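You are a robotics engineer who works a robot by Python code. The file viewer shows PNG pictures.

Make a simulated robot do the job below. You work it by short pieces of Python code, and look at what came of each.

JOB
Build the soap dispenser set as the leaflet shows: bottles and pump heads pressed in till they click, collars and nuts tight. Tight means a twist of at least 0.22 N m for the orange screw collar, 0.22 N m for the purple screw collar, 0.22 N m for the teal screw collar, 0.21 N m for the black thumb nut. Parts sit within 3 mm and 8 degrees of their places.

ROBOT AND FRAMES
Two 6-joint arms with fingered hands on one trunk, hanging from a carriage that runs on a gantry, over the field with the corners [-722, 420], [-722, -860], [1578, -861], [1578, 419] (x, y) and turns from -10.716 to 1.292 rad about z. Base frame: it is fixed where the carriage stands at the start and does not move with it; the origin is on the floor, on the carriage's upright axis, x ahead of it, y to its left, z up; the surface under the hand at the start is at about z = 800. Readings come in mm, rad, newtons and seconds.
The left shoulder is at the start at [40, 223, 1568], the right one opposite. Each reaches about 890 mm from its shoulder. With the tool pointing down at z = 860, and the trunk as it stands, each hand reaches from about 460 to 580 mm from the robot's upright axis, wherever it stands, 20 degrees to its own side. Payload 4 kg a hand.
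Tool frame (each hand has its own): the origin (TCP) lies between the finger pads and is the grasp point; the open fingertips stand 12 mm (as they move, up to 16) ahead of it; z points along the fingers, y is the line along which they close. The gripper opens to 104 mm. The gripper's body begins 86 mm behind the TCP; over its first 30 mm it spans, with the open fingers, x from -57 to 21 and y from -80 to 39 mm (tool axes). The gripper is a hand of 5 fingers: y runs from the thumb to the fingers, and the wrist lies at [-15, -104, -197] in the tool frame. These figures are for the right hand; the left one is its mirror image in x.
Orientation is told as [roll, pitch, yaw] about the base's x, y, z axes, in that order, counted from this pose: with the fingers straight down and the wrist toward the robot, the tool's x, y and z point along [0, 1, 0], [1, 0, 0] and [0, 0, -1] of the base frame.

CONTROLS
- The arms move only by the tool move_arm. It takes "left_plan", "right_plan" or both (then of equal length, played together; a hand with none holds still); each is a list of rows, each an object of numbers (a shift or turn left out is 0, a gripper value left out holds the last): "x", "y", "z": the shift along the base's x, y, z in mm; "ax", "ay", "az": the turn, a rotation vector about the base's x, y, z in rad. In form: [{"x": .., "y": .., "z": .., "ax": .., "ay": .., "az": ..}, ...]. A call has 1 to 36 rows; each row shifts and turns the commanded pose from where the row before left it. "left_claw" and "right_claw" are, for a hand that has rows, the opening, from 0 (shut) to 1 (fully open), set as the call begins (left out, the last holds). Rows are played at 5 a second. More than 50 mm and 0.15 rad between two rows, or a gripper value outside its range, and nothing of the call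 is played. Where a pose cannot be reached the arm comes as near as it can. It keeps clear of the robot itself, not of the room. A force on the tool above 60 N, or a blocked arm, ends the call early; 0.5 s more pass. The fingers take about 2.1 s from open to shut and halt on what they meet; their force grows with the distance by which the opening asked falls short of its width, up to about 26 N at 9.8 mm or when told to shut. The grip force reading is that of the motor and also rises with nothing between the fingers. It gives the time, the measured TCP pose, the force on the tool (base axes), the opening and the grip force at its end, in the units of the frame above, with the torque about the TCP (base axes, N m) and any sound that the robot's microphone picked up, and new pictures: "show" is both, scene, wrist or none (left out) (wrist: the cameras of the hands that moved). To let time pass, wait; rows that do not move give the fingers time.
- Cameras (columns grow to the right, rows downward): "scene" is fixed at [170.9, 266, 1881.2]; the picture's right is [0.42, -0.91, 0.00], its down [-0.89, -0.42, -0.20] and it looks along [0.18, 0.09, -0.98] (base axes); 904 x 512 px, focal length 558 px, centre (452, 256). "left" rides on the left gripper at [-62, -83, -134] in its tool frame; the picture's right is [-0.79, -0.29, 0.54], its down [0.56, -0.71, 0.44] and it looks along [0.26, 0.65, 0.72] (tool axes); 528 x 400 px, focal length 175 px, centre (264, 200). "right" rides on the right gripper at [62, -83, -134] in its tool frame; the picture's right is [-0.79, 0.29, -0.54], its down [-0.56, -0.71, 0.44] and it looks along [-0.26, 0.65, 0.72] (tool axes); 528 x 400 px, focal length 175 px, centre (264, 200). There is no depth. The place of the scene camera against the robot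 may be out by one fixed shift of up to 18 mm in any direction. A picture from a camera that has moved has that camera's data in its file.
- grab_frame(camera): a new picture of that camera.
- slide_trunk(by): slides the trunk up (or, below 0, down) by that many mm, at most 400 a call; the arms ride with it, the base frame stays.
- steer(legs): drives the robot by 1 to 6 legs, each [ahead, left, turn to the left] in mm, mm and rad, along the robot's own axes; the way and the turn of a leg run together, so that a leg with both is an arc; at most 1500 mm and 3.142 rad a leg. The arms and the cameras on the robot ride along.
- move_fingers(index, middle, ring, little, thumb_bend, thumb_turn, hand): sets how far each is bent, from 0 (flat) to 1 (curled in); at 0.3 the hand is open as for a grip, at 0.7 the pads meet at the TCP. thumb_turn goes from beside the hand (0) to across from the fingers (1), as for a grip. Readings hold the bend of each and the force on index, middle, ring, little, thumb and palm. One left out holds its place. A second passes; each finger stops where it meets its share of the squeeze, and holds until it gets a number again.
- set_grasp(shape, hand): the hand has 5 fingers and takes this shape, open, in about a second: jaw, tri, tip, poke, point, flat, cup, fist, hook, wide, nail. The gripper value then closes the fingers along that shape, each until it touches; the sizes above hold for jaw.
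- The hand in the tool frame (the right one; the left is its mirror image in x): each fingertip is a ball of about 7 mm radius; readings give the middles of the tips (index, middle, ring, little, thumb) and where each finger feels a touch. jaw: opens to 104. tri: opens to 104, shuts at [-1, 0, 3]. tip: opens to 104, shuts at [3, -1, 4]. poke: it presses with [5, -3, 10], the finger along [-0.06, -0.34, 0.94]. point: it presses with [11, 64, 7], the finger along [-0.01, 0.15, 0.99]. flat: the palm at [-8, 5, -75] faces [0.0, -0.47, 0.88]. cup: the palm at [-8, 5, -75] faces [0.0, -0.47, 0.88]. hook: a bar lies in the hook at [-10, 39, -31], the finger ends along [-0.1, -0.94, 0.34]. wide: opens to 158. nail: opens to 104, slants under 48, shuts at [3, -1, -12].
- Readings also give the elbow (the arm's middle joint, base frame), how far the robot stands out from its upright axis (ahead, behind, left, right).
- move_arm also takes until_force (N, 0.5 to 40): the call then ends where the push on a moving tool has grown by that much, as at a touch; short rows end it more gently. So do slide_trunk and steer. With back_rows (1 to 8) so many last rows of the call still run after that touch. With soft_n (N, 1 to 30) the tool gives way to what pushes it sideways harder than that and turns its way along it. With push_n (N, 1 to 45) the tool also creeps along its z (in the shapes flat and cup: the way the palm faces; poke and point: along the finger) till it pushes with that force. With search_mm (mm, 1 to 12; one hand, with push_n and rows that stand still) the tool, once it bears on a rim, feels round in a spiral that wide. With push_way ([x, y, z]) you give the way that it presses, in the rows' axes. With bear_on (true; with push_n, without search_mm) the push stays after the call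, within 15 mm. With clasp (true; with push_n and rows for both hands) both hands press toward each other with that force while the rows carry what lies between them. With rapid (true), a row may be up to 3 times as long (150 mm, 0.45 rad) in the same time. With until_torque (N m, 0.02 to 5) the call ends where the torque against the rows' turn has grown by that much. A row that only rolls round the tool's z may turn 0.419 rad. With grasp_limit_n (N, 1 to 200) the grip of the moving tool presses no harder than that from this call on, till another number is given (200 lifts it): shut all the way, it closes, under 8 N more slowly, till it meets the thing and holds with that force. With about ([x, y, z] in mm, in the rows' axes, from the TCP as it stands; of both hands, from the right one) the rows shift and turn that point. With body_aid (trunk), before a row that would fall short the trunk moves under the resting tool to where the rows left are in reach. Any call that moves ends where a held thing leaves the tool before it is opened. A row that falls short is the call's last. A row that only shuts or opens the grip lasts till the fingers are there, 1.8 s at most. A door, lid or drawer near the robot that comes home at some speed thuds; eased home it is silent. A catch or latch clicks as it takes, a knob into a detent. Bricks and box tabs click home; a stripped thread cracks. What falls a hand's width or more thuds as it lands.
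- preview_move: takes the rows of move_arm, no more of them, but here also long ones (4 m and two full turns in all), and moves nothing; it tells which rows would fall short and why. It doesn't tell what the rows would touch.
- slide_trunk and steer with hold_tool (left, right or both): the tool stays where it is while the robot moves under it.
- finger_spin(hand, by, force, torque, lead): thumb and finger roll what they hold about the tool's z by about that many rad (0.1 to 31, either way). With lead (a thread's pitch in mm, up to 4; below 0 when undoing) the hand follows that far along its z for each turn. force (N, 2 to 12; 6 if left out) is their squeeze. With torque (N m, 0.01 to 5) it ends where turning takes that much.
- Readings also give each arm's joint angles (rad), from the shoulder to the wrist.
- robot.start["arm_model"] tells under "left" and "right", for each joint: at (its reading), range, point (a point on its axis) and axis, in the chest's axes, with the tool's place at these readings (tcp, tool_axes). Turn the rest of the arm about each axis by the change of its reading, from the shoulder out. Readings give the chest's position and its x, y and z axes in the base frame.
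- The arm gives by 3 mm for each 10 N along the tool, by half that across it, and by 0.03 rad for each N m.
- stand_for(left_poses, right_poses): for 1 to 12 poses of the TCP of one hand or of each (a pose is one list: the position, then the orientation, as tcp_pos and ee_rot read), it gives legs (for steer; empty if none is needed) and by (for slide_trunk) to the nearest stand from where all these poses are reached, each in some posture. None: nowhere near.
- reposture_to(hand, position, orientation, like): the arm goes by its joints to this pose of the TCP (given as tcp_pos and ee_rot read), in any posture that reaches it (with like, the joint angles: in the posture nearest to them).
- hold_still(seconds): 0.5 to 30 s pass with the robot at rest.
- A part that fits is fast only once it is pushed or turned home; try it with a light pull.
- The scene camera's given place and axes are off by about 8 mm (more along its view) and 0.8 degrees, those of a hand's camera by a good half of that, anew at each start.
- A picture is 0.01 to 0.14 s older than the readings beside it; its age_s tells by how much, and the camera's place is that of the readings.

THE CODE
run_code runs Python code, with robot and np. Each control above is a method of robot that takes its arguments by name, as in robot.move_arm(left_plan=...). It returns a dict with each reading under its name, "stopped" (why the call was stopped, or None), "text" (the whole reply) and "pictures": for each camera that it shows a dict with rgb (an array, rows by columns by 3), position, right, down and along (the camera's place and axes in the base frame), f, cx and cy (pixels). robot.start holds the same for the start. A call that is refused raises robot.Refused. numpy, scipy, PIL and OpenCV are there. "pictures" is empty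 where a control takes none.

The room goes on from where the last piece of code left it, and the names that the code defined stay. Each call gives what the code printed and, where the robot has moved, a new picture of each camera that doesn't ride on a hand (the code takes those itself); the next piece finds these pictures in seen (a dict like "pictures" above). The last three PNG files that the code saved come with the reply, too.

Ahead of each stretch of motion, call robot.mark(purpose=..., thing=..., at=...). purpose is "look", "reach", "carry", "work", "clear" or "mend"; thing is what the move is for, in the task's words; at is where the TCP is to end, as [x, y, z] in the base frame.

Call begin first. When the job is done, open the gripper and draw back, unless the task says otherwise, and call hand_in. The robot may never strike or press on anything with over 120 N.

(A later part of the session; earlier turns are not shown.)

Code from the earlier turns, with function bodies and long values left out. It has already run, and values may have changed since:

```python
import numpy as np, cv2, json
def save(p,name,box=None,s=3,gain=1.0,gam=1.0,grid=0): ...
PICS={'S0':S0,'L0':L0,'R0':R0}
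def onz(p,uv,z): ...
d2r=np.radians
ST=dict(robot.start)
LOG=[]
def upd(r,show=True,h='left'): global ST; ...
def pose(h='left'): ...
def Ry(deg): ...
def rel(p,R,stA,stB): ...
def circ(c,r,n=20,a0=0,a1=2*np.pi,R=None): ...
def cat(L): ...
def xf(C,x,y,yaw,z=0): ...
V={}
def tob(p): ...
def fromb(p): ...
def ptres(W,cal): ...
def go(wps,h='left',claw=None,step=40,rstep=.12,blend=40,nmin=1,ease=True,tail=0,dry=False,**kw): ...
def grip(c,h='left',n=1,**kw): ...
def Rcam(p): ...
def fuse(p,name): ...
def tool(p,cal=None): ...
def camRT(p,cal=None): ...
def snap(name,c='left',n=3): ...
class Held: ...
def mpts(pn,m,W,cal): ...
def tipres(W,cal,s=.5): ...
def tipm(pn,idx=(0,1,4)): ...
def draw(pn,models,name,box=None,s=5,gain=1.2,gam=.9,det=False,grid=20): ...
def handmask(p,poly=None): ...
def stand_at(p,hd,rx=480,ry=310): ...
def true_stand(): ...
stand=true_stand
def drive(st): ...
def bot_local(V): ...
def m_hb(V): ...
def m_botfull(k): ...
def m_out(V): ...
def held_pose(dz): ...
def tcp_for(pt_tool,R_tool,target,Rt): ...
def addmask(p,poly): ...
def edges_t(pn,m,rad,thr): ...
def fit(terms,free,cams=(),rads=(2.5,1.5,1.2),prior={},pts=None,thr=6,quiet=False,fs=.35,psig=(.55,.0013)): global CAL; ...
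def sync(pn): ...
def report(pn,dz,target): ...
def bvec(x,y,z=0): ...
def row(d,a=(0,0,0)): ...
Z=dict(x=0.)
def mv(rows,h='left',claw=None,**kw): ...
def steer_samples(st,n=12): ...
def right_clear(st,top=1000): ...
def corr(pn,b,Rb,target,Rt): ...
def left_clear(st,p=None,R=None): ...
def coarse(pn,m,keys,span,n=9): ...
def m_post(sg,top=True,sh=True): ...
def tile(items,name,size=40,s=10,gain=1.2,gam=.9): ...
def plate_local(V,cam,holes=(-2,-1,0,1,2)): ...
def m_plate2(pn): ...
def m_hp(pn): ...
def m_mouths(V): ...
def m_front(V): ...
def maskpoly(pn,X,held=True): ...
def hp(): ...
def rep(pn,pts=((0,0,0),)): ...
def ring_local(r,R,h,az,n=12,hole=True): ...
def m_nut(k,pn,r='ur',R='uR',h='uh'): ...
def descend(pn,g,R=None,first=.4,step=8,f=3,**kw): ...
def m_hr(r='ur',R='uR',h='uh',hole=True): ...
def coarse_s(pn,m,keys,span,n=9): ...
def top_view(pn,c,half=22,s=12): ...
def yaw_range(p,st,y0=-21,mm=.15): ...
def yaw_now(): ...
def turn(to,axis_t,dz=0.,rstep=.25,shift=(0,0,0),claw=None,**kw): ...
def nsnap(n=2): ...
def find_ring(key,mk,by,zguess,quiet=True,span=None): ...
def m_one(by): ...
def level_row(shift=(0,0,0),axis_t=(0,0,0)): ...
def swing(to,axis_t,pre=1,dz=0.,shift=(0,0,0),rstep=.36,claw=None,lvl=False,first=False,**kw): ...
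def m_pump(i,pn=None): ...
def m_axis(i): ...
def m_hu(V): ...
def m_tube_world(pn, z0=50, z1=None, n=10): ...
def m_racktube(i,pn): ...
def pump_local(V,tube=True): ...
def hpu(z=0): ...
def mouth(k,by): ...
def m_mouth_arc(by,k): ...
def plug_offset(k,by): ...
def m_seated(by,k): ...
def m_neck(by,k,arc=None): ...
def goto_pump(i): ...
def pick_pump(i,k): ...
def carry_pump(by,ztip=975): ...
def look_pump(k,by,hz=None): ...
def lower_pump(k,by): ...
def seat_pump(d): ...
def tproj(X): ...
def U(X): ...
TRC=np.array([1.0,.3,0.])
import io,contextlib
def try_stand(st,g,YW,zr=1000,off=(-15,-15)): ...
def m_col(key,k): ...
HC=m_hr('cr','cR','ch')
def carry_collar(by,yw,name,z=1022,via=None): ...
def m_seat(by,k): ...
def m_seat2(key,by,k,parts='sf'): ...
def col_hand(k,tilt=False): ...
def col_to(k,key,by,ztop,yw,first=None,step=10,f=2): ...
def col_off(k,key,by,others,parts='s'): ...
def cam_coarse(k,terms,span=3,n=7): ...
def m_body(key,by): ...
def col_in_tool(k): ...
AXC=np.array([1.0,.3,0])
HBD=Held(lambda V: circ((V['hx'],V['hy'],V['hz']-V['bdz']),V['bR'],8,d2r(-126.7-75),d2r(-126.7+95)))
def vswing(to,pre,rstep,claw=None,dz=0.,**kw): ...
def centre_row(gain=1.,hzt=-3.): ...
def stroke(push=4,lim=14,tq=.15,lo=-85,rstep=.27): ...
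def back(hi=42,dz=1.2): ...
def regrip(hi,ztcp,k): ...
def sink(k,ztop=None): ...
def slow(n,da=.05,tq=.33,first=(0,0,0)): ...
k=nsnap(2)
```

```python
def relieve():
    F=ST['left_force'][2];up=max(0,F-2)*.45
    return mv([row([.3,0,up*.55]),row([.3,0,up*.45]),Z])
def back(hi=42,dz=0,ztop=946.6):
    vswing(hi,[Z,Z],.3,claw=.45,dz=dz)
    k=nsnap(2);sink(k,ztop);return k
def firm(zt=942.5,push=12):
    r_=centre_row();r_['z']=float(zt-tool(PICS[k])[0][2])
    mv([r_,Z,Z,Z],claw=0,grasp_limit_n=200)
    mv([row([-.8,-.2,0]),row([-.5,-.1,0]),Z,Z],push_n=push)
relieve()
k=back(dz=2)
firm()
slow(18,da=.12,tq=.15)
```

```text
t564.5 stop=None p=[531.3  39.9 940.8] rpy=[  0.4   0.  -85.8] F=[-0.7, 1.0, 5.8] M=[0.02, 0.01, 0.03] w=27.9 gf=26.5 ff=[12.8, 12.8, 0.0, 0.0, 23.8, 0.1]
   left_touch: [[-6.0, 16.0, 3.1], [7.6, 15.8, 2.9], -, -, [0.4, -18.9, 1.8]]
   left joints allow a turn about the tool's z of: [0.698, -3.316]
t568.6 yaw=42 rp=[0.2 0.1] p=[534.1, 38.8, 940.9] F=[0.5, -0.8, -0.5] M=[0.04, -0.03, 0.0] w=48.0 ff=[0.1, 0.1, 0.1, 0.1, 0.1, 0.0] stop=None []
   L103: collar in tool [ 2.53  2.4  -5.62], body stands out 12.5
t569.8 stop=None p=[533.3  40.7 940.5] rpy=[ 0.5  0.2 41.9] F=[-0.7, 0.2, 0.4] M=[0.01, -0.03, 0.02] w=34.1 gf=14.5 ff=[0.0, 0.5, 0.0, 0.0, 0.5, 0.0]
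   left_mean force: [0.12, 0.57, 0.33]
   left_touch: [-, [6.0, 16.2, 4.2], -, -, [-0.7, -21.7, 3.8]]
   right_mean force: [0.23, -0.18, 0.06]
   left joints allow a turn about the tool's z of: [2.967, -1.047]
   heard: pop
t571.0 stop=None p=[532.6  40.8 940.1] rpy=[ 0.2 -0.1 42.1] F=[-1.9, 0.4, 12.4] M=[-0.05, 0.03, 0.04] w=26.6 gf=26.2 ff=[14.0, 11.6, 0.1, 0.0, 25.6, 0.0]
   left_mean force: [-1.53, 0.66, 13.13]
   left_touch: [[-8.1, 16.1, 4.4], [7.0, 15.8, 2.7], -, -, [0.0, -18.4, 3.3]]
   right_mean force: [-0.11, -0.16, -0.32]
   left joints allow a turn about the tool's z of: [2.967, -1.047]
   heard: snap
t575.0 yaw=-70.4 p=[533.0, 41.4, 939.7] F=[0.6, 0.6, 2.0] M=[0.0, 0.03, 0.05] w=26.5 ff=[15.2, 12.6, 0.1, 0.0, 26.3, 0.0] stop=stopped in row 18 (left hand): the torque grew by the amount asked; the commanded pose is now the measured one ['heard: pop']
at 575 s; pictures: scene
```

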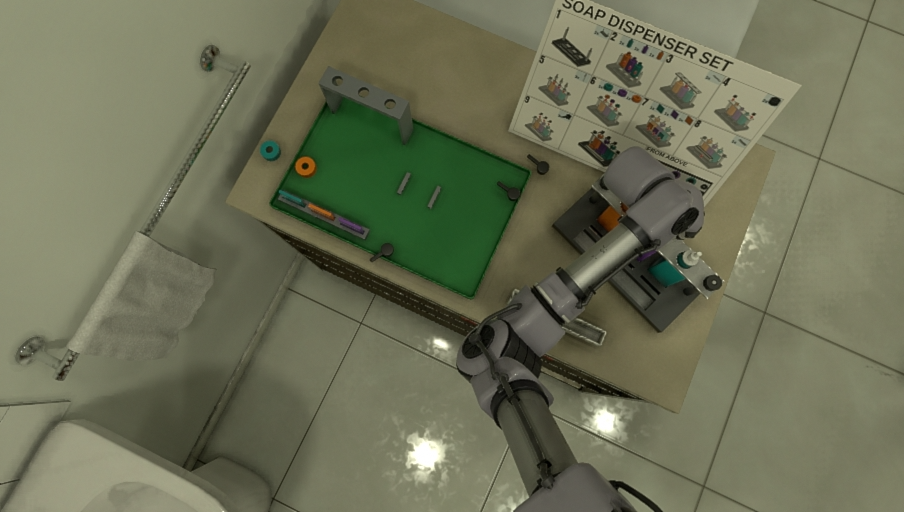

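```python
mv([row([-.8,-.2,0]),row([-.5,-.1,0]),Z,Z],push_n=13)
slow(4,da=.045,tq=.38)
```

```text
t576.1 stop=None p=[533.9  41.5 939.1] rpy=[  0.8  -0.4 -70.4] F=[-0.9, 0.5, 13.2] M=[0.03, 0.0, 0.14] w=26.7 gf=26.1 ff=[15.4, 13.4, 0.1, 0.1, 26.8, 0.0]
   left_mean force: [-0.43, 0.63, 12.73]
   left_touch: [[-6.7, 16.9, 4.9], [6.8, 16.5, 2.4], -, -, [-0.7, -19.1, 2.3]]
   right_mean force: [0.4, 0.27, 0.18]
   left joints allow a turn about the tool's z of: [1.047, -2.967]
   heard: snap
t578.6 yaw=-80.2 p=[534.2, 39.2, 939.2] F=[0.6, -0.9, 12.2] M=[-0.02, 0.03, 0.5] w=26.7 ff=[16.7, 15.6, 0.0, 0.0, 26.3, 0.0] stop=None ['left_mean force: [1.98, -0.62, 11.47]']
at 579 s; pictures: scene
```

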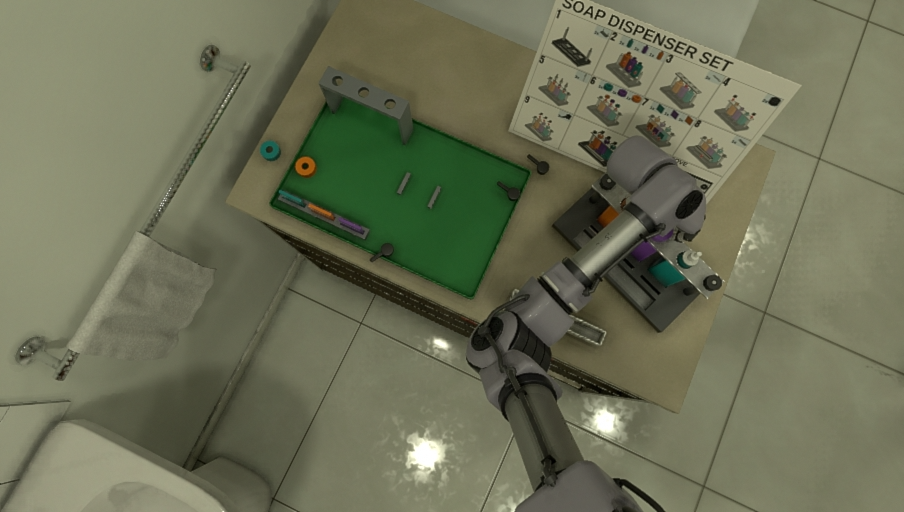

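```python
R=pose()[1]
upd(robot.move_arm(left_plan=[row([0,0,0],(0,0,.06)),row([.3,0,1.5],(0,0,.05)),row([.3,0,2.],(0,0,.0)),Z,Z],about=(R@AXC).tolist()))
```

```text
t579.7 stop=None p=[533.   41.2 939.5] rpy=[  0.6  -0.6 -74.5] F=[-2.3, -1.3, 6.4] M=[-0.08, 0.0, 0.35] w=26.4 gf=26.1 ff=[15.2, 14.5, 0.0, 0.1, 24.7, 0.0]
   left_mean force: [-2.02, -0.79, 7.56]
   left_touch: [[-7.1, 16.3, 3.8], [6.7, 16.8, 3.1], -, -, [2.1, -17.9, 1.3]]
   right_mean force: [0.05, 0.22, 0.01]
   left joints allow a turn about the tool's z of: [0.873, -3.142]
at 580 s; pictures: scene
```

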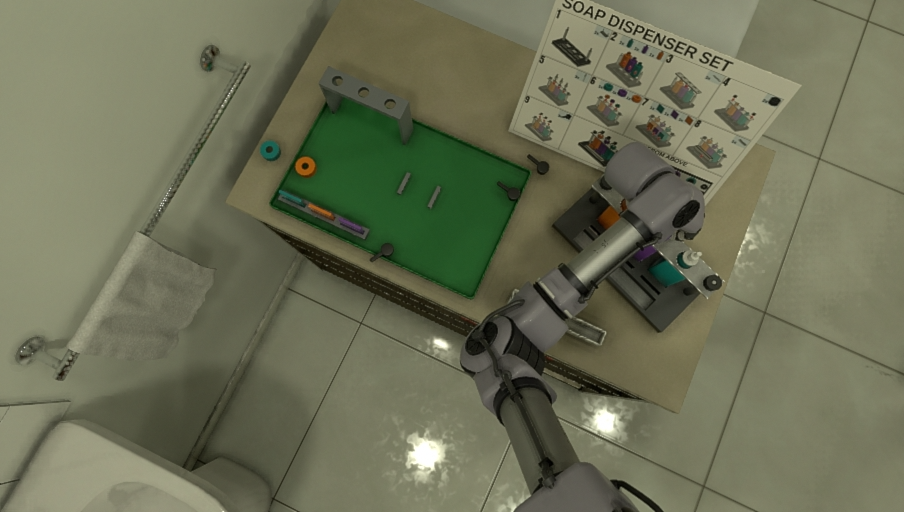

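```python
R=pose()[1]
upd(robot.move_arm(left_plan=[row([-.3,-.1,0],(0,0,.06)),row([-.3,-.1,0],(0,0,.06)),row([0,0,0],(0,0,.05)),Z,Z],about=(R@AXC).tolist()))
```

```text
t580.9 stop=None p=[532.3  39.1 939.6] rpy=[  0.7  -0.7 -64.8] F=[-1.5, -0.4, 7.8] M=[-0.07, -0.04, -0.05] w=25.1 gf=25.7 ff=[14.8, 10.4, 0.1, 0.1, 24.5, 0.0]
   left_mean force: [-2.65, -0.1, 8.13]
   left_touch: [[-5.9, 15.3, 4.0], [8.2, 15.9, 3.1], -, -, [5.3, -19.1, 1.8]]
   right_mean force: [0.04, -0.3, 0.22]
   left joints allow a turn about the tool's z of: [1.047, -2.967]
at 581 s; pictures: scene
```

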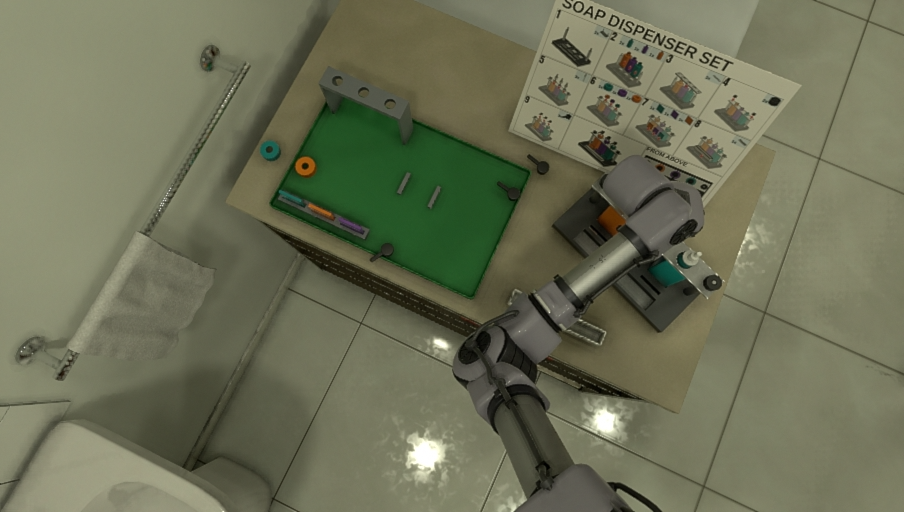

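```python
robot.mark(purpose='clear',thing='purple screw collar',at=[532,39,1010])
mv([row([-.3,0,2.5]),Z,Z,row([0,0,8]),row([0,0,18]),row([0,0,24]),row([0,0,20])],claw=.5)
k=nsnap(3);save(PICS[k],'/tmp/a.png',(224,170,400,330),5,1.3,.9,20)
gO=np.array([V['cOx'],V['cOy'],0])
for st,yw in[((25,110,5),40),((-50,130,8),40),((-50,130,8),30),((-80,130,5),35)]:
    s=(st[0],st[1],d2r(st[2]),stand()[3]);try_stand(s,gO,yw,off=(10,-25));right_clear(s,990)
```

```text
t582.8 stop=None p=[ 530.8   39.2 1007.9] rpy=[  0.7  -0.5 -65. ] F=[0.2, -0.2, -0.1] M=[0.0, -0.01, 0.01] w=51.6 gf=0.1 ff=[0.0, 0.0, 0.1, 0.1, 0.0, 0.0]
   left joints allow a turn about the tool's z of: [0.873, -2.618]
   heard: pop
[ 25 110] 5 yaw 40 ride [ 545.  215. 1000.]
left n=13 err=0.0 margin=0.53 maxjump=0.14 q=[-0.24  0.96  1.93  0.38 -1.17  1.02] elbow=[ 150.  340. 1191.] elbow max y=341 min z=1130
left n=14 err=0.0 margin=0.60 maxjump=0.06 q=[-0.08  0.56  1.33  0.16 -0.75  0.71] elbow=[  38.  517. 1096.] elbow max y=611 min z=1096
right hand: to assembly 68, to leaflet 296, end [ 493. -260.  996.] lowest 960.0
[-50 130] 8 yaw 40 ride [ 616.  128. 1000.]
left n=13 err=0.0 margin=0.62 maxjump=0.10 q=[ 0.24  0.49  1.68  0.14 -1.36  0.59] elbow=[ 214.  184. 1101.] elbow max y=249 min z=1101
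left n=14 err=0.0 margin=0.67 maxjump=0.06 q=[ 0.25  0.37  1.08  0.04 -0.77  0.55] elbow=[  49.  494. 1086.] elbow max y=529 min z=1086
right hand: to assembly 114, to leaflet 302, end [ 437. -214.  996.] lowest 960.0
[-50 130] 8 yaw 30 ride [ 616.  128. 1000.]
left n=11 err=0.0 margin=0.62 maxjump=0.10 q=[ 0.21  0.55  1.69  0.29 -1.3   0.44] elbow=[ 212.  205. 1109.] elbow max y=250 min z=1109
left n=14 err=0.0 margin=0.73 maxjump=0.06 q=[ 0.24  0.4   1.1   0.22 -0.74  0.29] elbow=[  43.  505. 1090.] elbow max y=546 min z=1090
right hand: to assembly 114, to leaflet 302, end [ 437. -214.  996.] lowest 960.0
[-80 130] 5 yaw 35 ride [ 629.  150. 1000.]
left n=12 err=0.0 margin=0.62 maxjump=0.11 q=[ 0.25  0.55  1.62  0.23 -1.31  0.55] elbow=[ 221.  202. 1113.] elbow max y=253 min z=1113
left n=14 err=0.0 margin=0.72 maxjump=0.07 q=[ 0.29  0.41  1.01  0.13 -0.73  0.45] elbow=[  46.  502. 1095.] elbow max y=543 min z=1095
right hand: to assembly 155, to leaflet 353, end [ 388. -240.  996.] lowest 960.0
at 583 s; pictures: scene, a.png
```

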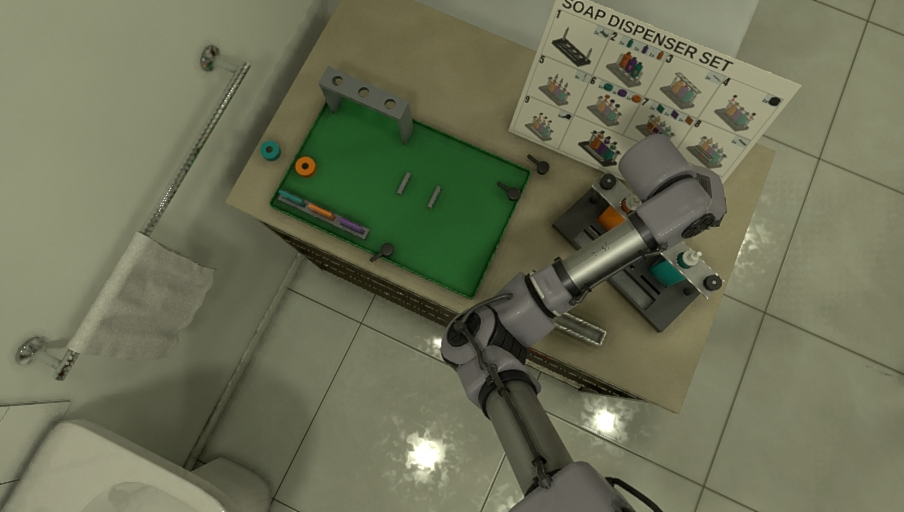

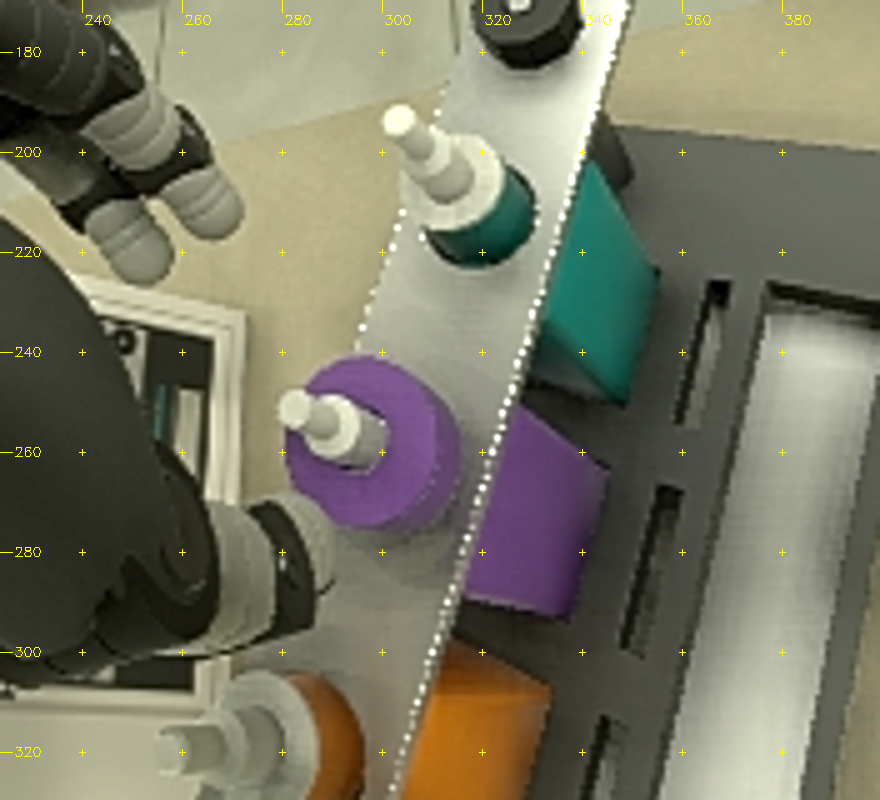

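```python
robot.mark(purpose='mend',thing='purple bottle',at=[533,41,942])
V['ctz']=946.2
def m_cseat(key,by,k):
    t=camRT(PICS[k])[1];c=fromb([0,by,0]);az=np.arctan2(t[1]-c[1],t[0]-c[0])-d2r(V['bw'])
    def f(V):
        c=lambda z:(V[key+'x'],by+V[key+'y'],z)
        return xf(cat([circ(c(V['qz']+V['tz']-V['fz']),V['tR'],10),circ(c(V['ctz']),V['cR'],6,az+1.6,az+2.5),circ(c(V['ctz']),V['cR'],6,az+3.9,az+4.8),circ(c(V['ctz']-V['ch']),V['cR'],9,az-1.2,az+1.5)]),V['bx'],V['by'],V['bw'])
    return f
fit([(k,m_front),(k,m_seat2('qT',-68,k)),(k,m_cseat('qP',0,k))],['qPx','qPy','ctz','bx','by','bw'],(k,),rads=(2.5,1.5,1.2),thr=5,prior=dict(bx=.5,by=.5,bw=.3))
draw(k,[m_front,m_seat2('qT',-68,k),m_cseat('qP',0,k)],'/tmp/a.png',s=5,box=(224,170,400,330))
P_=fromb([V['qPx'],V['qPy'],942.]);YW=-45
sync(k);g=P_-Ry(YW)@AXC
go([((g[0],g[1],975),Ry(YW)),(g,None)],step=14,blend=8,claw=.47,tail=1)
k=nsnap(2);V.update(hx=1,hy=.3,bdz=13.5);sink(k,V['ctz'])
```

```text
qPx=0.23(0.34), qPy=0.60(0.26), ctz=946.41(0.76), bx=532.69(0.38), by=40.62(0.39), bw=-22.19(0.12)
L104 [ 0.64  0.69 -0.65] [-0.04  0.02  0.01] sd [0.39 0.39 0.26]
L104:74:0.14 L104:29:0.41 L104:25:0.09
/tmp/a.png box [224, 170, 400, 330] s 5
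t584.7 stop=None p=[532.7  42.1 942.2] rpy=[ -0.1   0.4 -45.2] F=[0.0, -0.7, -0.4] M=[-0.01, -0.03, 0.0] w=49.5 gf=0.1 ff=[0.0, 0.0, 0.0, 0.0, 0.1, 0.0]
   left joints allow a turn about the tool's z of: [1.396, -2.443]
   L105: collar in tool [ 0.13  1.41 -3.6 ], body stands out 14.0
at 585 s; pictures: scene, a.png
```

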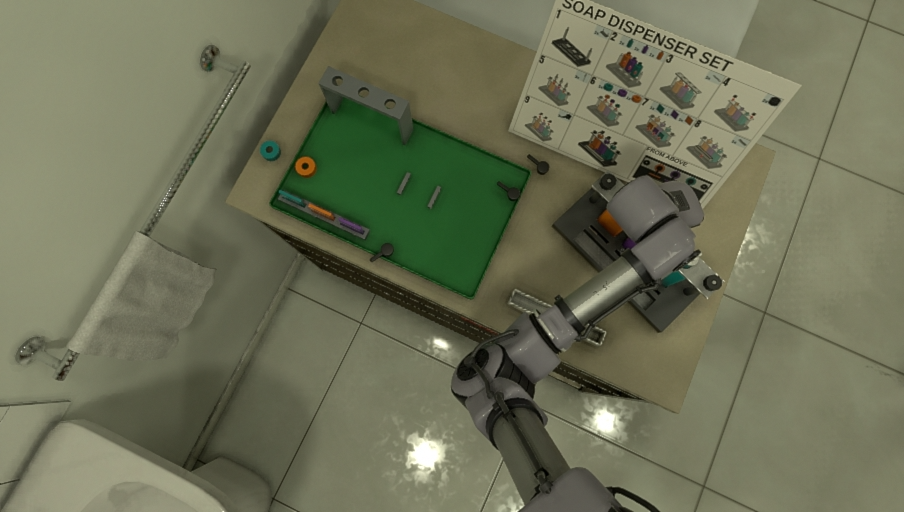

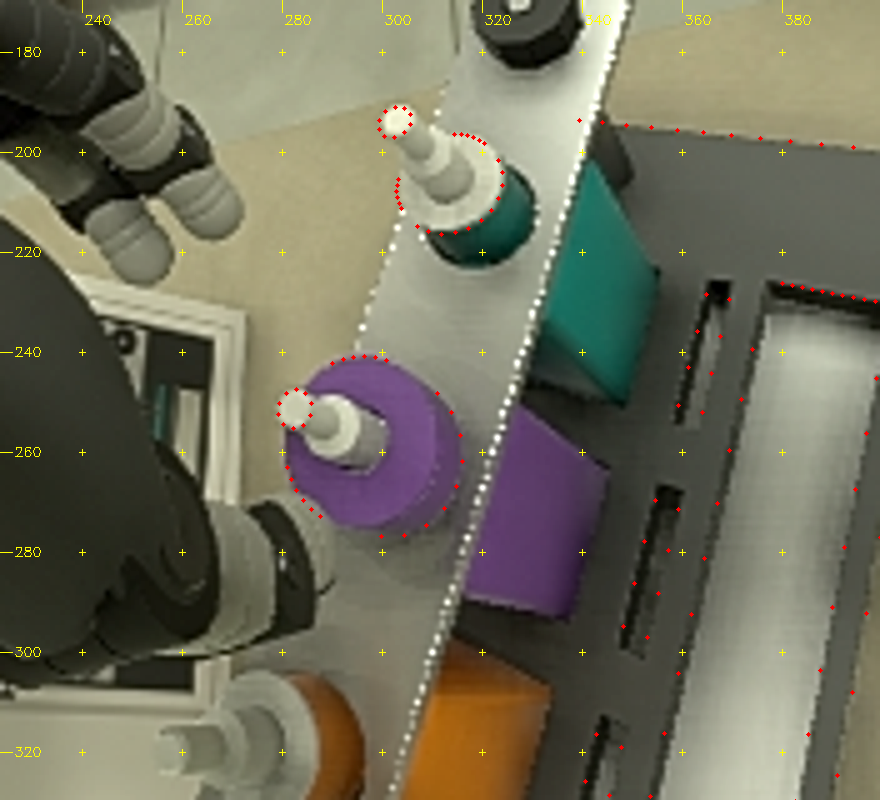

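```python
def meanF():
    l=[x for x in LOG[-1]['text'].split('\n') if x.startswith('left_mean force')]
    return np.array(json.loads(l[0].split(': ')[1])) if l else np.array(ST['left_force'])
mv([centre_row(),Z,Z,Z,Z,Z],claw=0,grasp_limit_n=14)
mv([row([-.8,-.2,0]),row([-.5,-.1,0]),Z,Z,Z],push_n=13)
F=meanF();up=(F[2]-3)*.5
mv([row([.3,0,up*.55]),row([.3,0,up*.45]),Z,Z,Z])
```

```text
t586.4 stop=None p=[533.1  40.3 942.1] rpy=[ -0.1  -0.1 -45.2] F=[-0.3, 0.0, 1.3] M=[-0.01, 0.01, -0.01] w=29.5 gf=11.6 ff=[5.2, 4.5, 0.0, 0.0, 9.5, 0.0]
   left_mean force: [-0.2, 0.04, 0.38]
   left_touch: [[-5.7, 15.5, 3.6], [9.3, 15.5, 4.4], -, -, [1.3, -19.6, 3.1]]
   right_mean force: [0.01, 0.05, 0.17]
   left joints allow a turn about the tool's z of: [1.396, -2.443]
t587.5 stop=None p=[532.5  38.9 941.5] rpy=[  0.   -0.7 -45.3] F=[-2.4, -2.2, 12.2] M=[0.04, 0.08, -0.01] w=30.6 gf=13.6 ff=[7.8, 6.6, 0.0, 0.0, 14.7, 0.0]
   left_mean force: [-2.62, -1.92, 13.53]
   left_touch: [[-5.5, 16.3, 4.7], [8.7, 14.1, 3.1], -, -, [1.2, -20.3, 2.7]]
   right_mean force: [-0.28, 0.26, -0.1]
   left joints allow a turn about the tool's z of: [1.396, -2.618]
   heard: snap
t588.6 stop=None p=[531.7  37.9 941.8] rpy=[ -0.1  -0.6 -45.3] F=[-1.7, -1.7, 4.5] M=[0.02, 0.05, 0.04] w=30.0 gf=13.8 ff=[7.2, 6.4, 0.0, 0.1, 13.3, 0.0]
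   left_mean force: [-0.84, -1.73, 4.26]
   left_touch: [[-4.9, 15.5, 4.1], [8.8, 14.3, 3.2], -, -, [1.4, -20.0, 2.9]]
   right_mean force: [0.02, 0.1, 0.36]
   left joints allow a turn about the tool's z of: [1.396, -2.443]
at 589 s; pictures: scene
```

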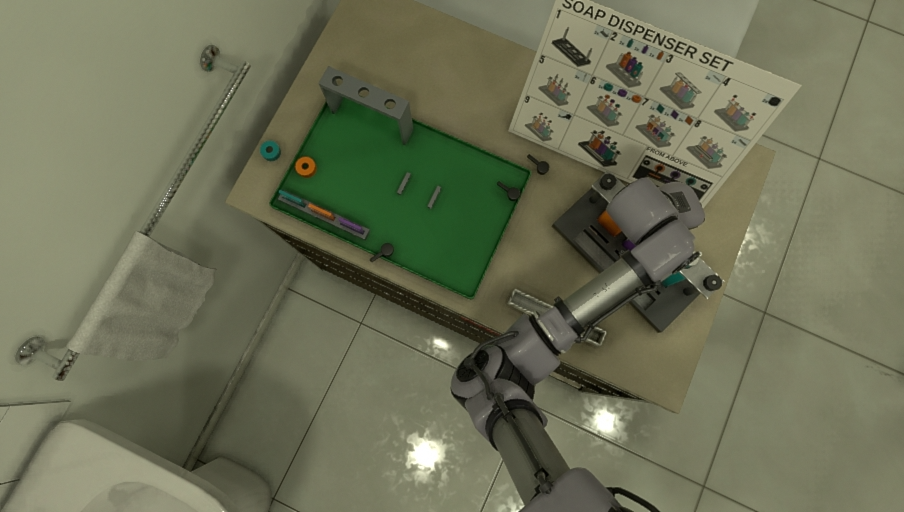

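```python
def null(n=2,k_=.7,tol=.8):
    for i in range(n):
        F=meanF()
        if np.hypot(F[0],F[1])<tol and F[2]<4: break
        up=max(0,F[2]-2.5)*.45
        mv([row([k_*(F[0]+.25*up/.45),k_*F[1],up]),Z,Z,Z])
null()
```

```text
t589.5 stop=None p=[531.4  39.8 941.8] rpy=[  0.   -0.4 -45.2] F=[0.4, -1.0, 2.1] M=[0.01, 0.03, 0.03] w=29.8 gf=13.9 ff=[6.8, 6.7, 0.1, 0.1, 12.8, 0.0]
   left_mean force: [0.42, -0.65, 1.96]
   left_touch: [[-5.5, 15.3, 4.5], [8.7, 16.5, 3.2], -, -, [1.3, -20.2, 3.5]]
   right_mean force: [0.09, 0.24, -0.26]
   left joints allow a turn about the tool's z of: [1.396, -2.443]
   heard: pop
at 590 s; pictures: scene
```

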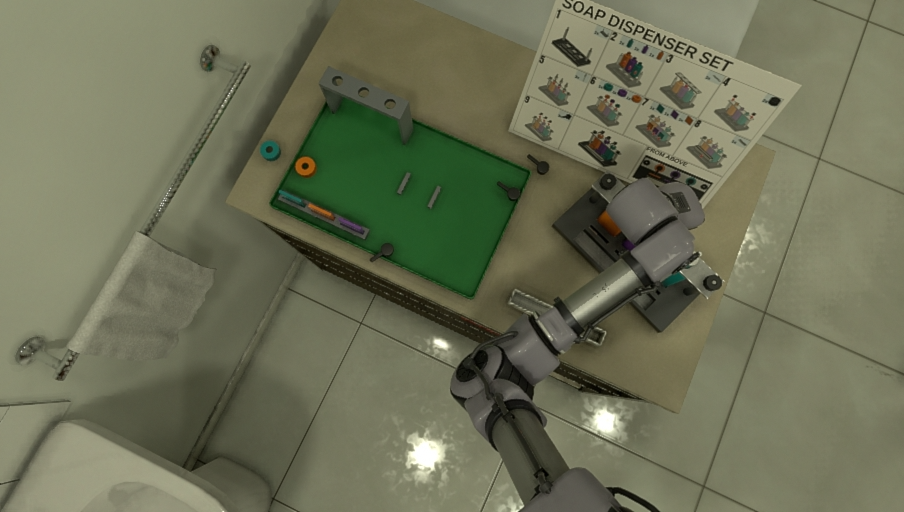

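```python
mv([row([-.3,-.6,0]),Z,Z,Z,Z,Z],push_n=13)
F=meanF()
```

```text
t590.9 stop=None p=[532.8  38.4 940.5] rpy=[  0.1  -0.5 -45.2] F=[-3.2, 0.4, 12.3] M=[0.1, 0.07, -0.02] w=30.0 gf=14.1 ff=[6.7, 6.8, 0.0, 0.0, 15.8, 0.0]
   left_mean force: [-2.18, 0.57, 12.16]
   left_touch: [[-5.2, 15.3, 4.0], [8.9, 14.4, 3.3], -, -, [2.1, -20.1, 3.4]]
   right_mean force: [-0.13, -0.17, 0.11]
   left joints allow a turn about the tool's z of: [1.396, -2.618]
   heard: snap
at 591 s; pictures: scene
```

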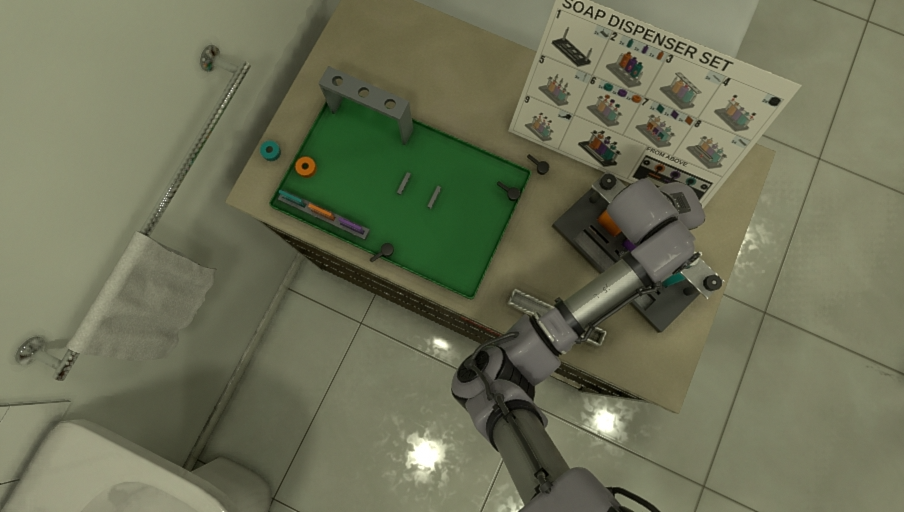

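```python
up=(F[2]-4.5)*.52
mv([row([.1,.2,up*.55]),row([.1,.15,up*.45]),Z,Z,Z])
```

```text
t592.0 stop=None p=[530.5  39.1 941. ] rpy=[  0.1  -0.4 -45.2] F=[0.5, 0.6, 4.4] M=[0.03, 0.02, -0.03] w=30.0 gf=14.2 ff=[6.7, 7.0, 0.1, 0.0, 13.7, 0.0]
   left_mean force: [-0.24, 1.1, 5.63]
   left_touch: [[-5.4, 15.7, 4.8], [8.6, 15.7, 2.8], -, -, [0.7, -19.7, 2.0]]
   right_mean force: [0.14, 0.08, 0.12]
   left joints allow a turn about the tool's z of: [1.396, -2.443]
at 592 s; pictures: scene
```

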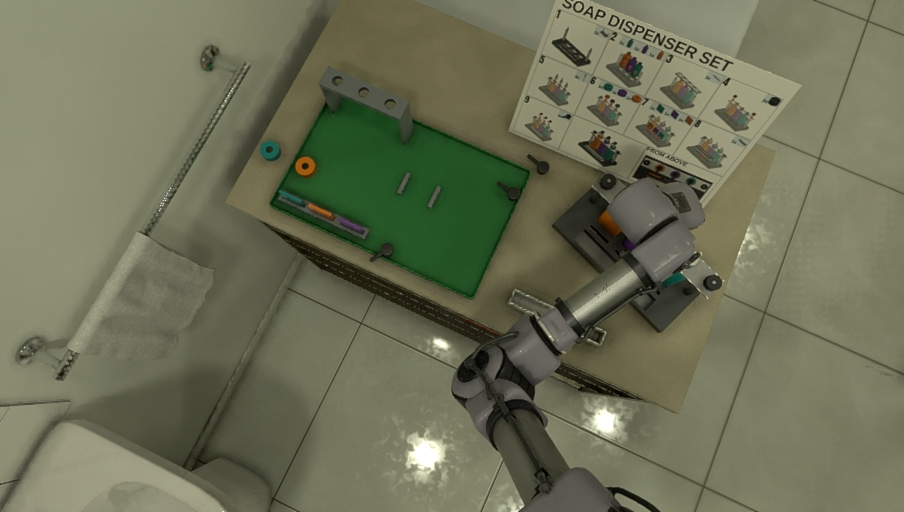

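```python
mv([row([.2,.7,0]),Z,Z,Z])
F=meanF()
assert np.hypot(F[0],F[1])<1.1
robot.mark(purpose='clear',thing='purple screw collar',at=[532,39,1010])
mv([row([.3,0,0]),row([.3,0,1]),row([0,0,3]),row([0,0,10]),row([0,0,18]),row([0,0,22]),row([0,0,18])],claw=.52)
```

```text
t592.9 stop=None p=[530.3  39.3 941.1] rpy=[  0.   -0.4 -45.2] F=[1.3, -0.3, 3.8] M=[0.01, -0.01, 0.0] w=29.6 gf=14.0 ff=[7.2, 7.4, 0.1, 0.1, 12.8, 0.0]
   left_mean force: [1.28, -0.4, 3.39]
   left_touch: [[-5.0, 16.8, 4.4], [8.1, 16.0, 4.0], -, -, [0.6, -20.5, 2.6]]
   right_mean force: [0.02, -0.14, 0.04]
   left joints allow a turn about the tool's z of: [1.396, -2.443]
Traceback (most recent call last):
  File "code160", line 4, in <module>
    assert np.hypot(F[0],F[1])<1.1
           ^^^^^^^^^^^^^^^^^^^^^^^
AssertionError
at 593 s; pictures: scene
```

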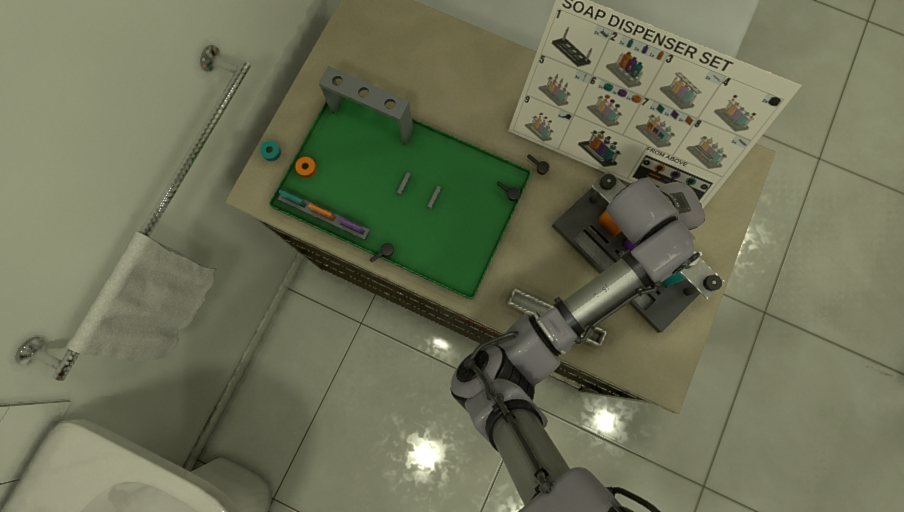

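```python
mv([row([.9,-.2,0]),Z,Z,Z])
F=meanF()
assert np.hypot(F[0],F[1])<1.1
robot.mark(purpose='clear',thing='purple screw collar',at=[532,39,1010])
mv([row([.3,0,0]),row([.3,0,1]),row([0,0,3]),row([0,0,10]),row([0,0,18]),row([0,0,22]),row([0,0,18])],claw=.52)
```

```text
t593.8 stop=None p=[530.6  39.3 941.1] rpy=[ -0.1  -0.3 -45.4] F=[-0.9, -2.0, 4.0] M=[0.05, 0.06, -0.02] w=29.8 gf=13.7 ff=[7.1, 6.7, 0.1, 0.1, 13.5, 0.0]
   left_mean force: [-0.59, -0.16, 4.4]
   left_touch: [[-5.2, 15.8, 4.8], [8.6, 16.2, 3.8], -, -, [0.8, -19.6, 3.0]]
   right_mean force: [-0.2, 0.22, 0.21]
   left joints allow a turn about the tool's z of: [1.396, -2.443]
t597.1 stop=None p=[ 531.    41.6 1010. ] rpy=[ -0.1  -0.3 -45.2] F=[0.9, 0.8, 0.0] M=[0.01, -0.02, -0.01] w=54.3 gf=0.0 ff=[0.0, 0.0, 0.0, 0.0, 0.0, 0.0]
   left joints allow a turn about the tool's z of: [1.222, -2.094]
at 597 s; pictures: scene
```

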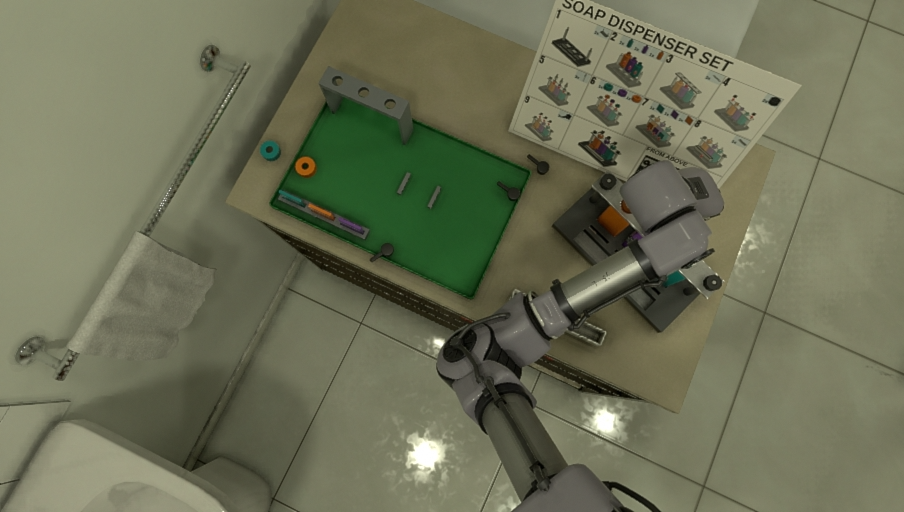

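```python
def goto_collar(key,name,st,yw,off=(10,-25),zr=1005,claw=.55):
    c=np.array([V[key+'x'],V[key+'y'],V[key+'z']]);g=c-Ry(yw)@TRC
    robot.mark(purpose='reach',thing=name,at=[g[0],g[1],c[2]-1.5])
    p1,R1=rel((g[0]+off[0],g[1]+off[1],zr),Ry(yw),st,stand());assert left_clear(st,p1,R1)>40
    go([(p1,R1)],claw=claw)
    drive(st)
    go([((g[0]+off[0]*.4,g[1]+off[1]*.4,905),Ry(yw)),((g[0],g[1],c[2]+36),None)],step=35,blend=30)
    k=nsnap(3)
    with contextlib.redirect_stdout(io.StringIO()): coarse(k,m_col(key,k),[key+'x',key+'y'],[4,4])
    fit([(k,m_col(key,k))],[key+'x',key+'y'],rads=(2,1.2),thr=5)
    return k
SCO=(-30,125,d2r(7),stand()[3]);right_clear(SCO,990);YW=35
k=goto_collar('cO','orange screw collar',SCO,YW)
draw(k,[m_col('cO',k)],'/tmp/b.png',s=4,box=(200,170,460,400),det=True)
```

```text
right hand: to assembly 100, to leaflet 302, end [ 449. -228.  997.] lowest 962.0
left: leaflet 98 way [[596.0, 153.0], [583.0, 255.0], [561.0, 356.0], [529.0, 454.0], [489.0, 549.0], [440.0, 639.0]] [ 412.  683. 1005.]
t599.4 stop=None p=[ 598.5  151.1 1004.9] rpy=[-0.2  0.2  6.1] F=[-0.4, 0.1, 0.2] M=[-0.01, 0.0, 0.01] w=56.2 gf=0.1 ff=[0.0, 0.0, 0.0, 0.1, 0.0, 0.0]
   left joints allow a turn about the tool's z of: [2.269, -1.571]
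t601.5 stop=None p=[ 424.3  683.4 1004.8] rpy=[-0.1  0.  34.4] F=[-0.1, 1.2, 0.5] M=[0.0, 0.01, 0.01] w=56.2 gf=0.1 ff=[0.0, 0.1, 0.0, 0.1, 0.0, 0.0]
   stand [ -28.4   134.      0.11 1389.4 ] wanted [ -30.    125.      0.12 1389.8 ]
t603.1 stop=None p=[401.7 706.4 856.2] rpy=[-0.2  0.2 34.8] F=[-0.1, 0.9, 0.5] M=[-0.03, -0.05, 0.0] w=56.0 gf=0.1 ff=[0.0, 0.0, 0.1, 0.0, 0.1, 0.1]
   left joints allow a turn about the tool's z of: [1.396, -1.745]
cOx=401.34(0.16), cOy=708.84(0.18)
L106:32:0.09
/tmp/b.png box [200, 170, 460, 400] s 4
at 603 s; pictures: scene, b.png
```

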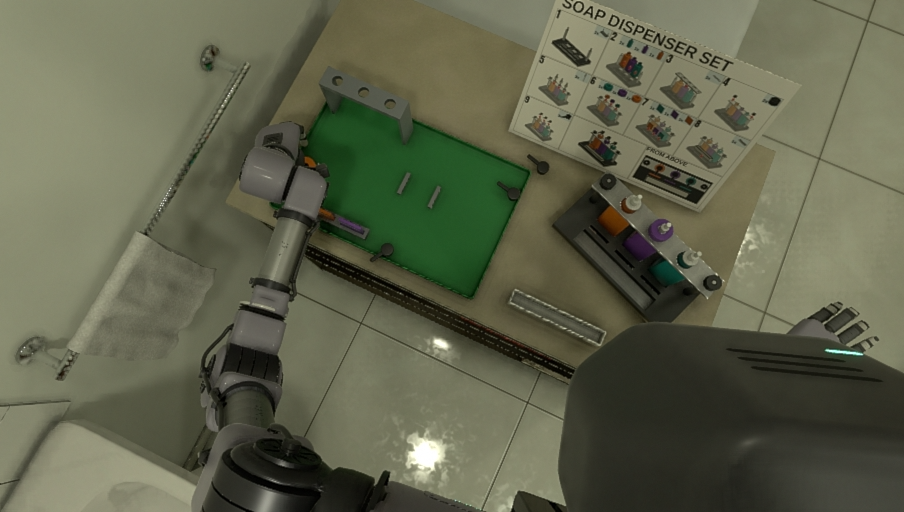

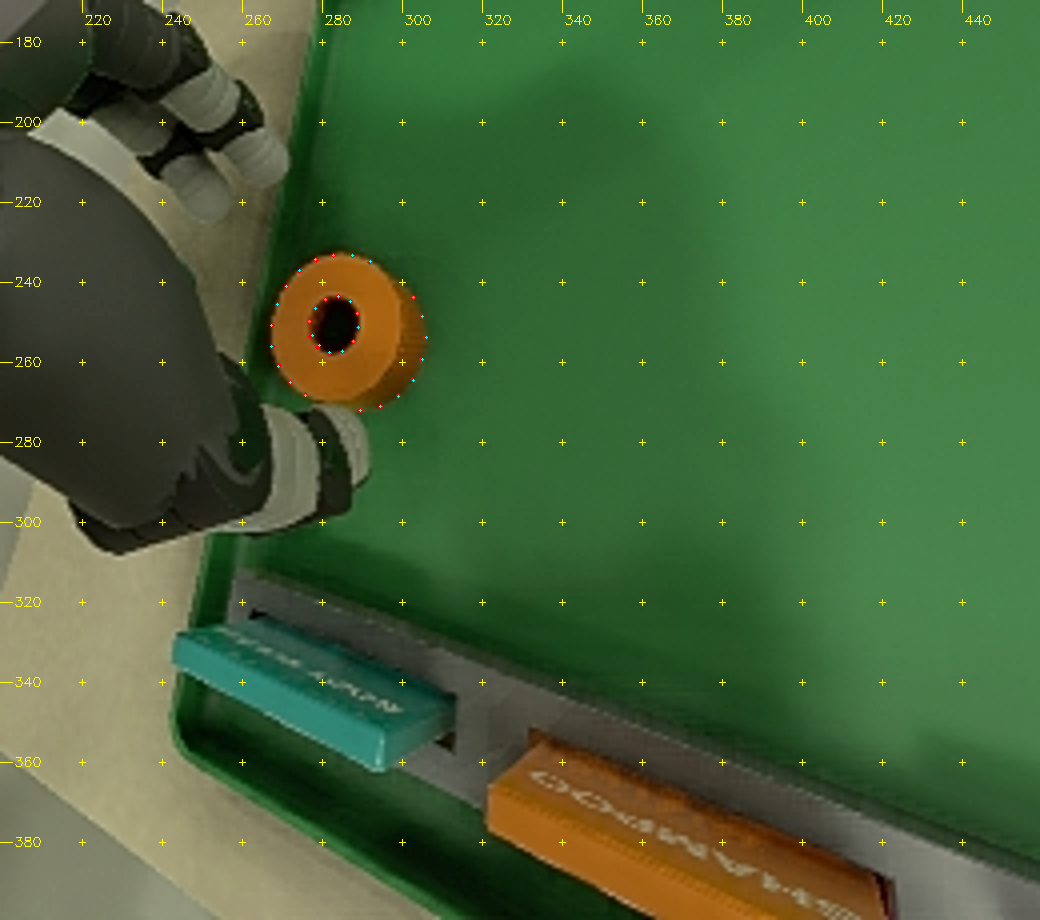

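```python
p=PICS[k];KL1=k
for uv in[(279.5,175),(272,215),(250,310),(245,345)]: print('rim outer top',uv,onz(p,uv,812).round(1),onz(p,uv,816).round(1))
for uv in[(283,175),(275.5,215),(255,310)]: print('rim inner',uv,onz(p,uv,812).round(1),onz(p,uv,805).round(1))
for uv in[(243,327.5),(243,336),(295,362),(296,352),(322,365),(322,376)]: print('label',uv,onz(p,uv,845).round(1),onz(p,uv,850).round(1))
save(p,'/tmp/a.png',(235,150,315,260),9,1.6,.8,10)
save(PICS['S18'],'/tmp/b.png',(262,140,380,250),8,1.5,.8,10)
```

```text
rim outer top (279.5, 175) [508.7 739.7 812. ] [505.7 736.9 816. ]
rim outer top (272, 215) [446.4 738.5 812. ] [444.8 735.7 816. ]
rim outer top (250, 310) [336.6 741.8 812. ] [337.4 738.9 816. ]
rim outer top (245, 345) [306.6 739.  812. ] [308.1 736.2 816. ]
rim inner (283, 175) [507.7 733.7 812. ] [513.  738.4 805. ]
rim inner (275.5, 215) [446.3 733.1 812. ] [449.2 737.8 805. ]
rim inner (255, 310) [338.3 735.4 812. ] [336.9 740.2 805. ]
label (243, 327.5) [329.3 721.7 845. ] [330.8 718.  850. ]
label (243, 336) [323.8 719.8 845. ] [325.5 716.2 850. ]
label (295, 362) [324.5 672.3 845. ] [326.2 670.3 850. ]
label (296, 352) [330.  672.4 845. ] [331.5 670.4 850. ]
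label (322, 365) [329.8 654.3 845. ] [331.3 653.  850. ]
label (322, 376) [324.5 653.9 845. ] [326.2 652.5 850. ]
at 603 s; pictures: a.png, b.png
```

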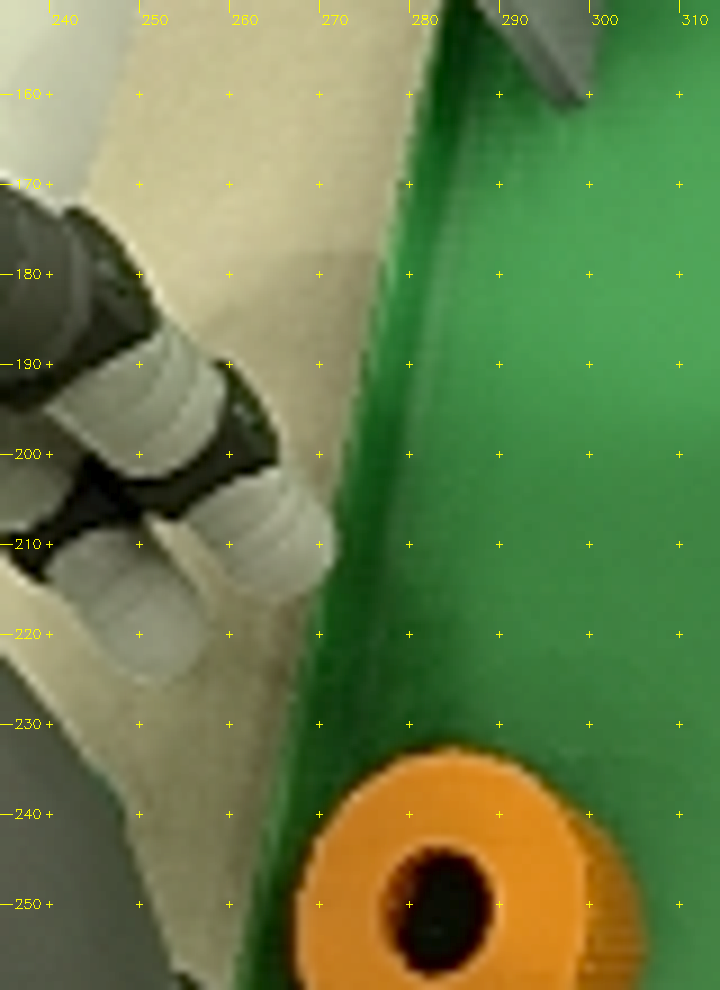

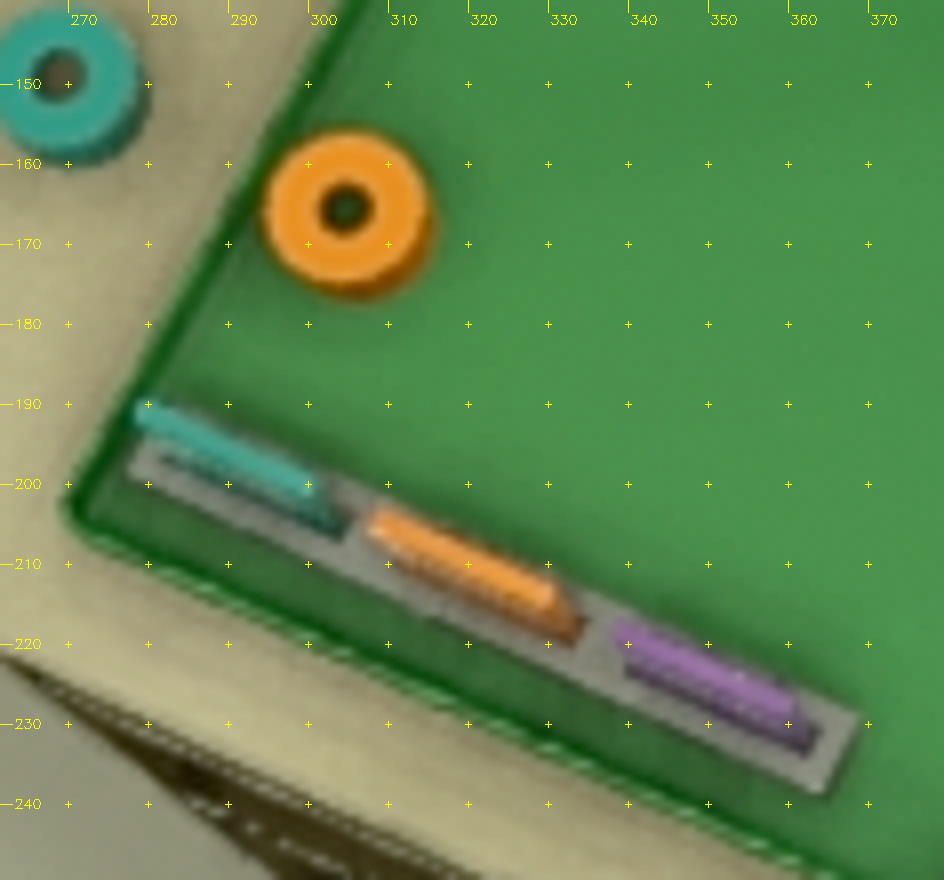

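```python
def down_collar(k,key,yw,claw=.48):
    c=np.array([V[key+'x'],V[key+'y'],V[key+'z']]);g=c-Ry(yw)@TRC;g[2]=c[2]-.8
    descend(k,g,Ry(yw),first=.4,step=9,claw=claw)
    assert LOG[-1]['stopped'] is None
    k=nsnap(2);V.update(hx=1.,hy=.3,hrx=0,hry=0,hz=tool(PICS[k])[0][2]-c[2])
    with contextlib.redirect_stdout(io.StringIO()): coarse(k,HC,['hx','hy'],[4,4],n=9)
    fit([(k,HC)],['hx','hy'],rads=(1.5,1.2),quiet=True);print('collar in tool',hp()[0])
    return k
def close_collar():
    r_=centre_row();dz=-1.5-V['hz'];r_['z']=float(dz if abs(dz)>1 else 0);V['hz']+=r_['z']
    mv([r_,Z,Z,Z,Z,Z],claw=0,grasp_limit_n=15)
YW=12
k=down_collar(k,'cO',YW)
close_collar()
k=nsnap(2)
coarse(k,HC,['hx','hy'],[4,4],n=9);fit([(k,HC)],['hx','hy'],rads=(1.5,1.2))
draw(k,[HC],'/tmp/b.png',s=8,box=(224,200,320,290),det=True)
```

```text
t605.2 stop=None p=[401.4 709.6 821.3] rpy=[ 0.2 -0.2 12.3] F=[0.2, 0.1, -0.2] M=[0.0, -0.01, -0.02] w=50.0 gf=0.1 ff=[0.0, 0.0, 0.0, 0.0, 0.0, 0.0]
   left joints allow a turn about the tool's z of: [0.873, -2.094]
collar in tool [-1.99  1.71 -0.01]
t607.6 stop=None p=[404.3 706.2 819.4] rpy=[ 0.2 -0.2 12.3] F=[0.5, -0.2, 0.2] M=[0.0, -0.02, -0.02] w=30.2 gf=13.5 ff=[7.2, 4.1, 0.1, 0.1, 11.3, 0.1]
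   left_mean force: [0.06, -0.01, 0.34]
   left_touch: [[-7.4, 15.8, 3.5], [7.2, 16.2, 4.2], -, -, [-0.9, -19.3, 3.4]]
   right_mean force: [0.07, 0.01, 0.06]
   left joints allow a turn about the tool's z of: [0.873, -2.094]
coarse {'hx': np.float64(1.0), 'hy': np.float64(-0.3)}
hx=1.21(0.17), hy=-0.18(0.18)
L108:27:0.20
/tmp/b.png box [224, 200, 320, 290] s 8
at 608 s; pictures: scene, b.png
```

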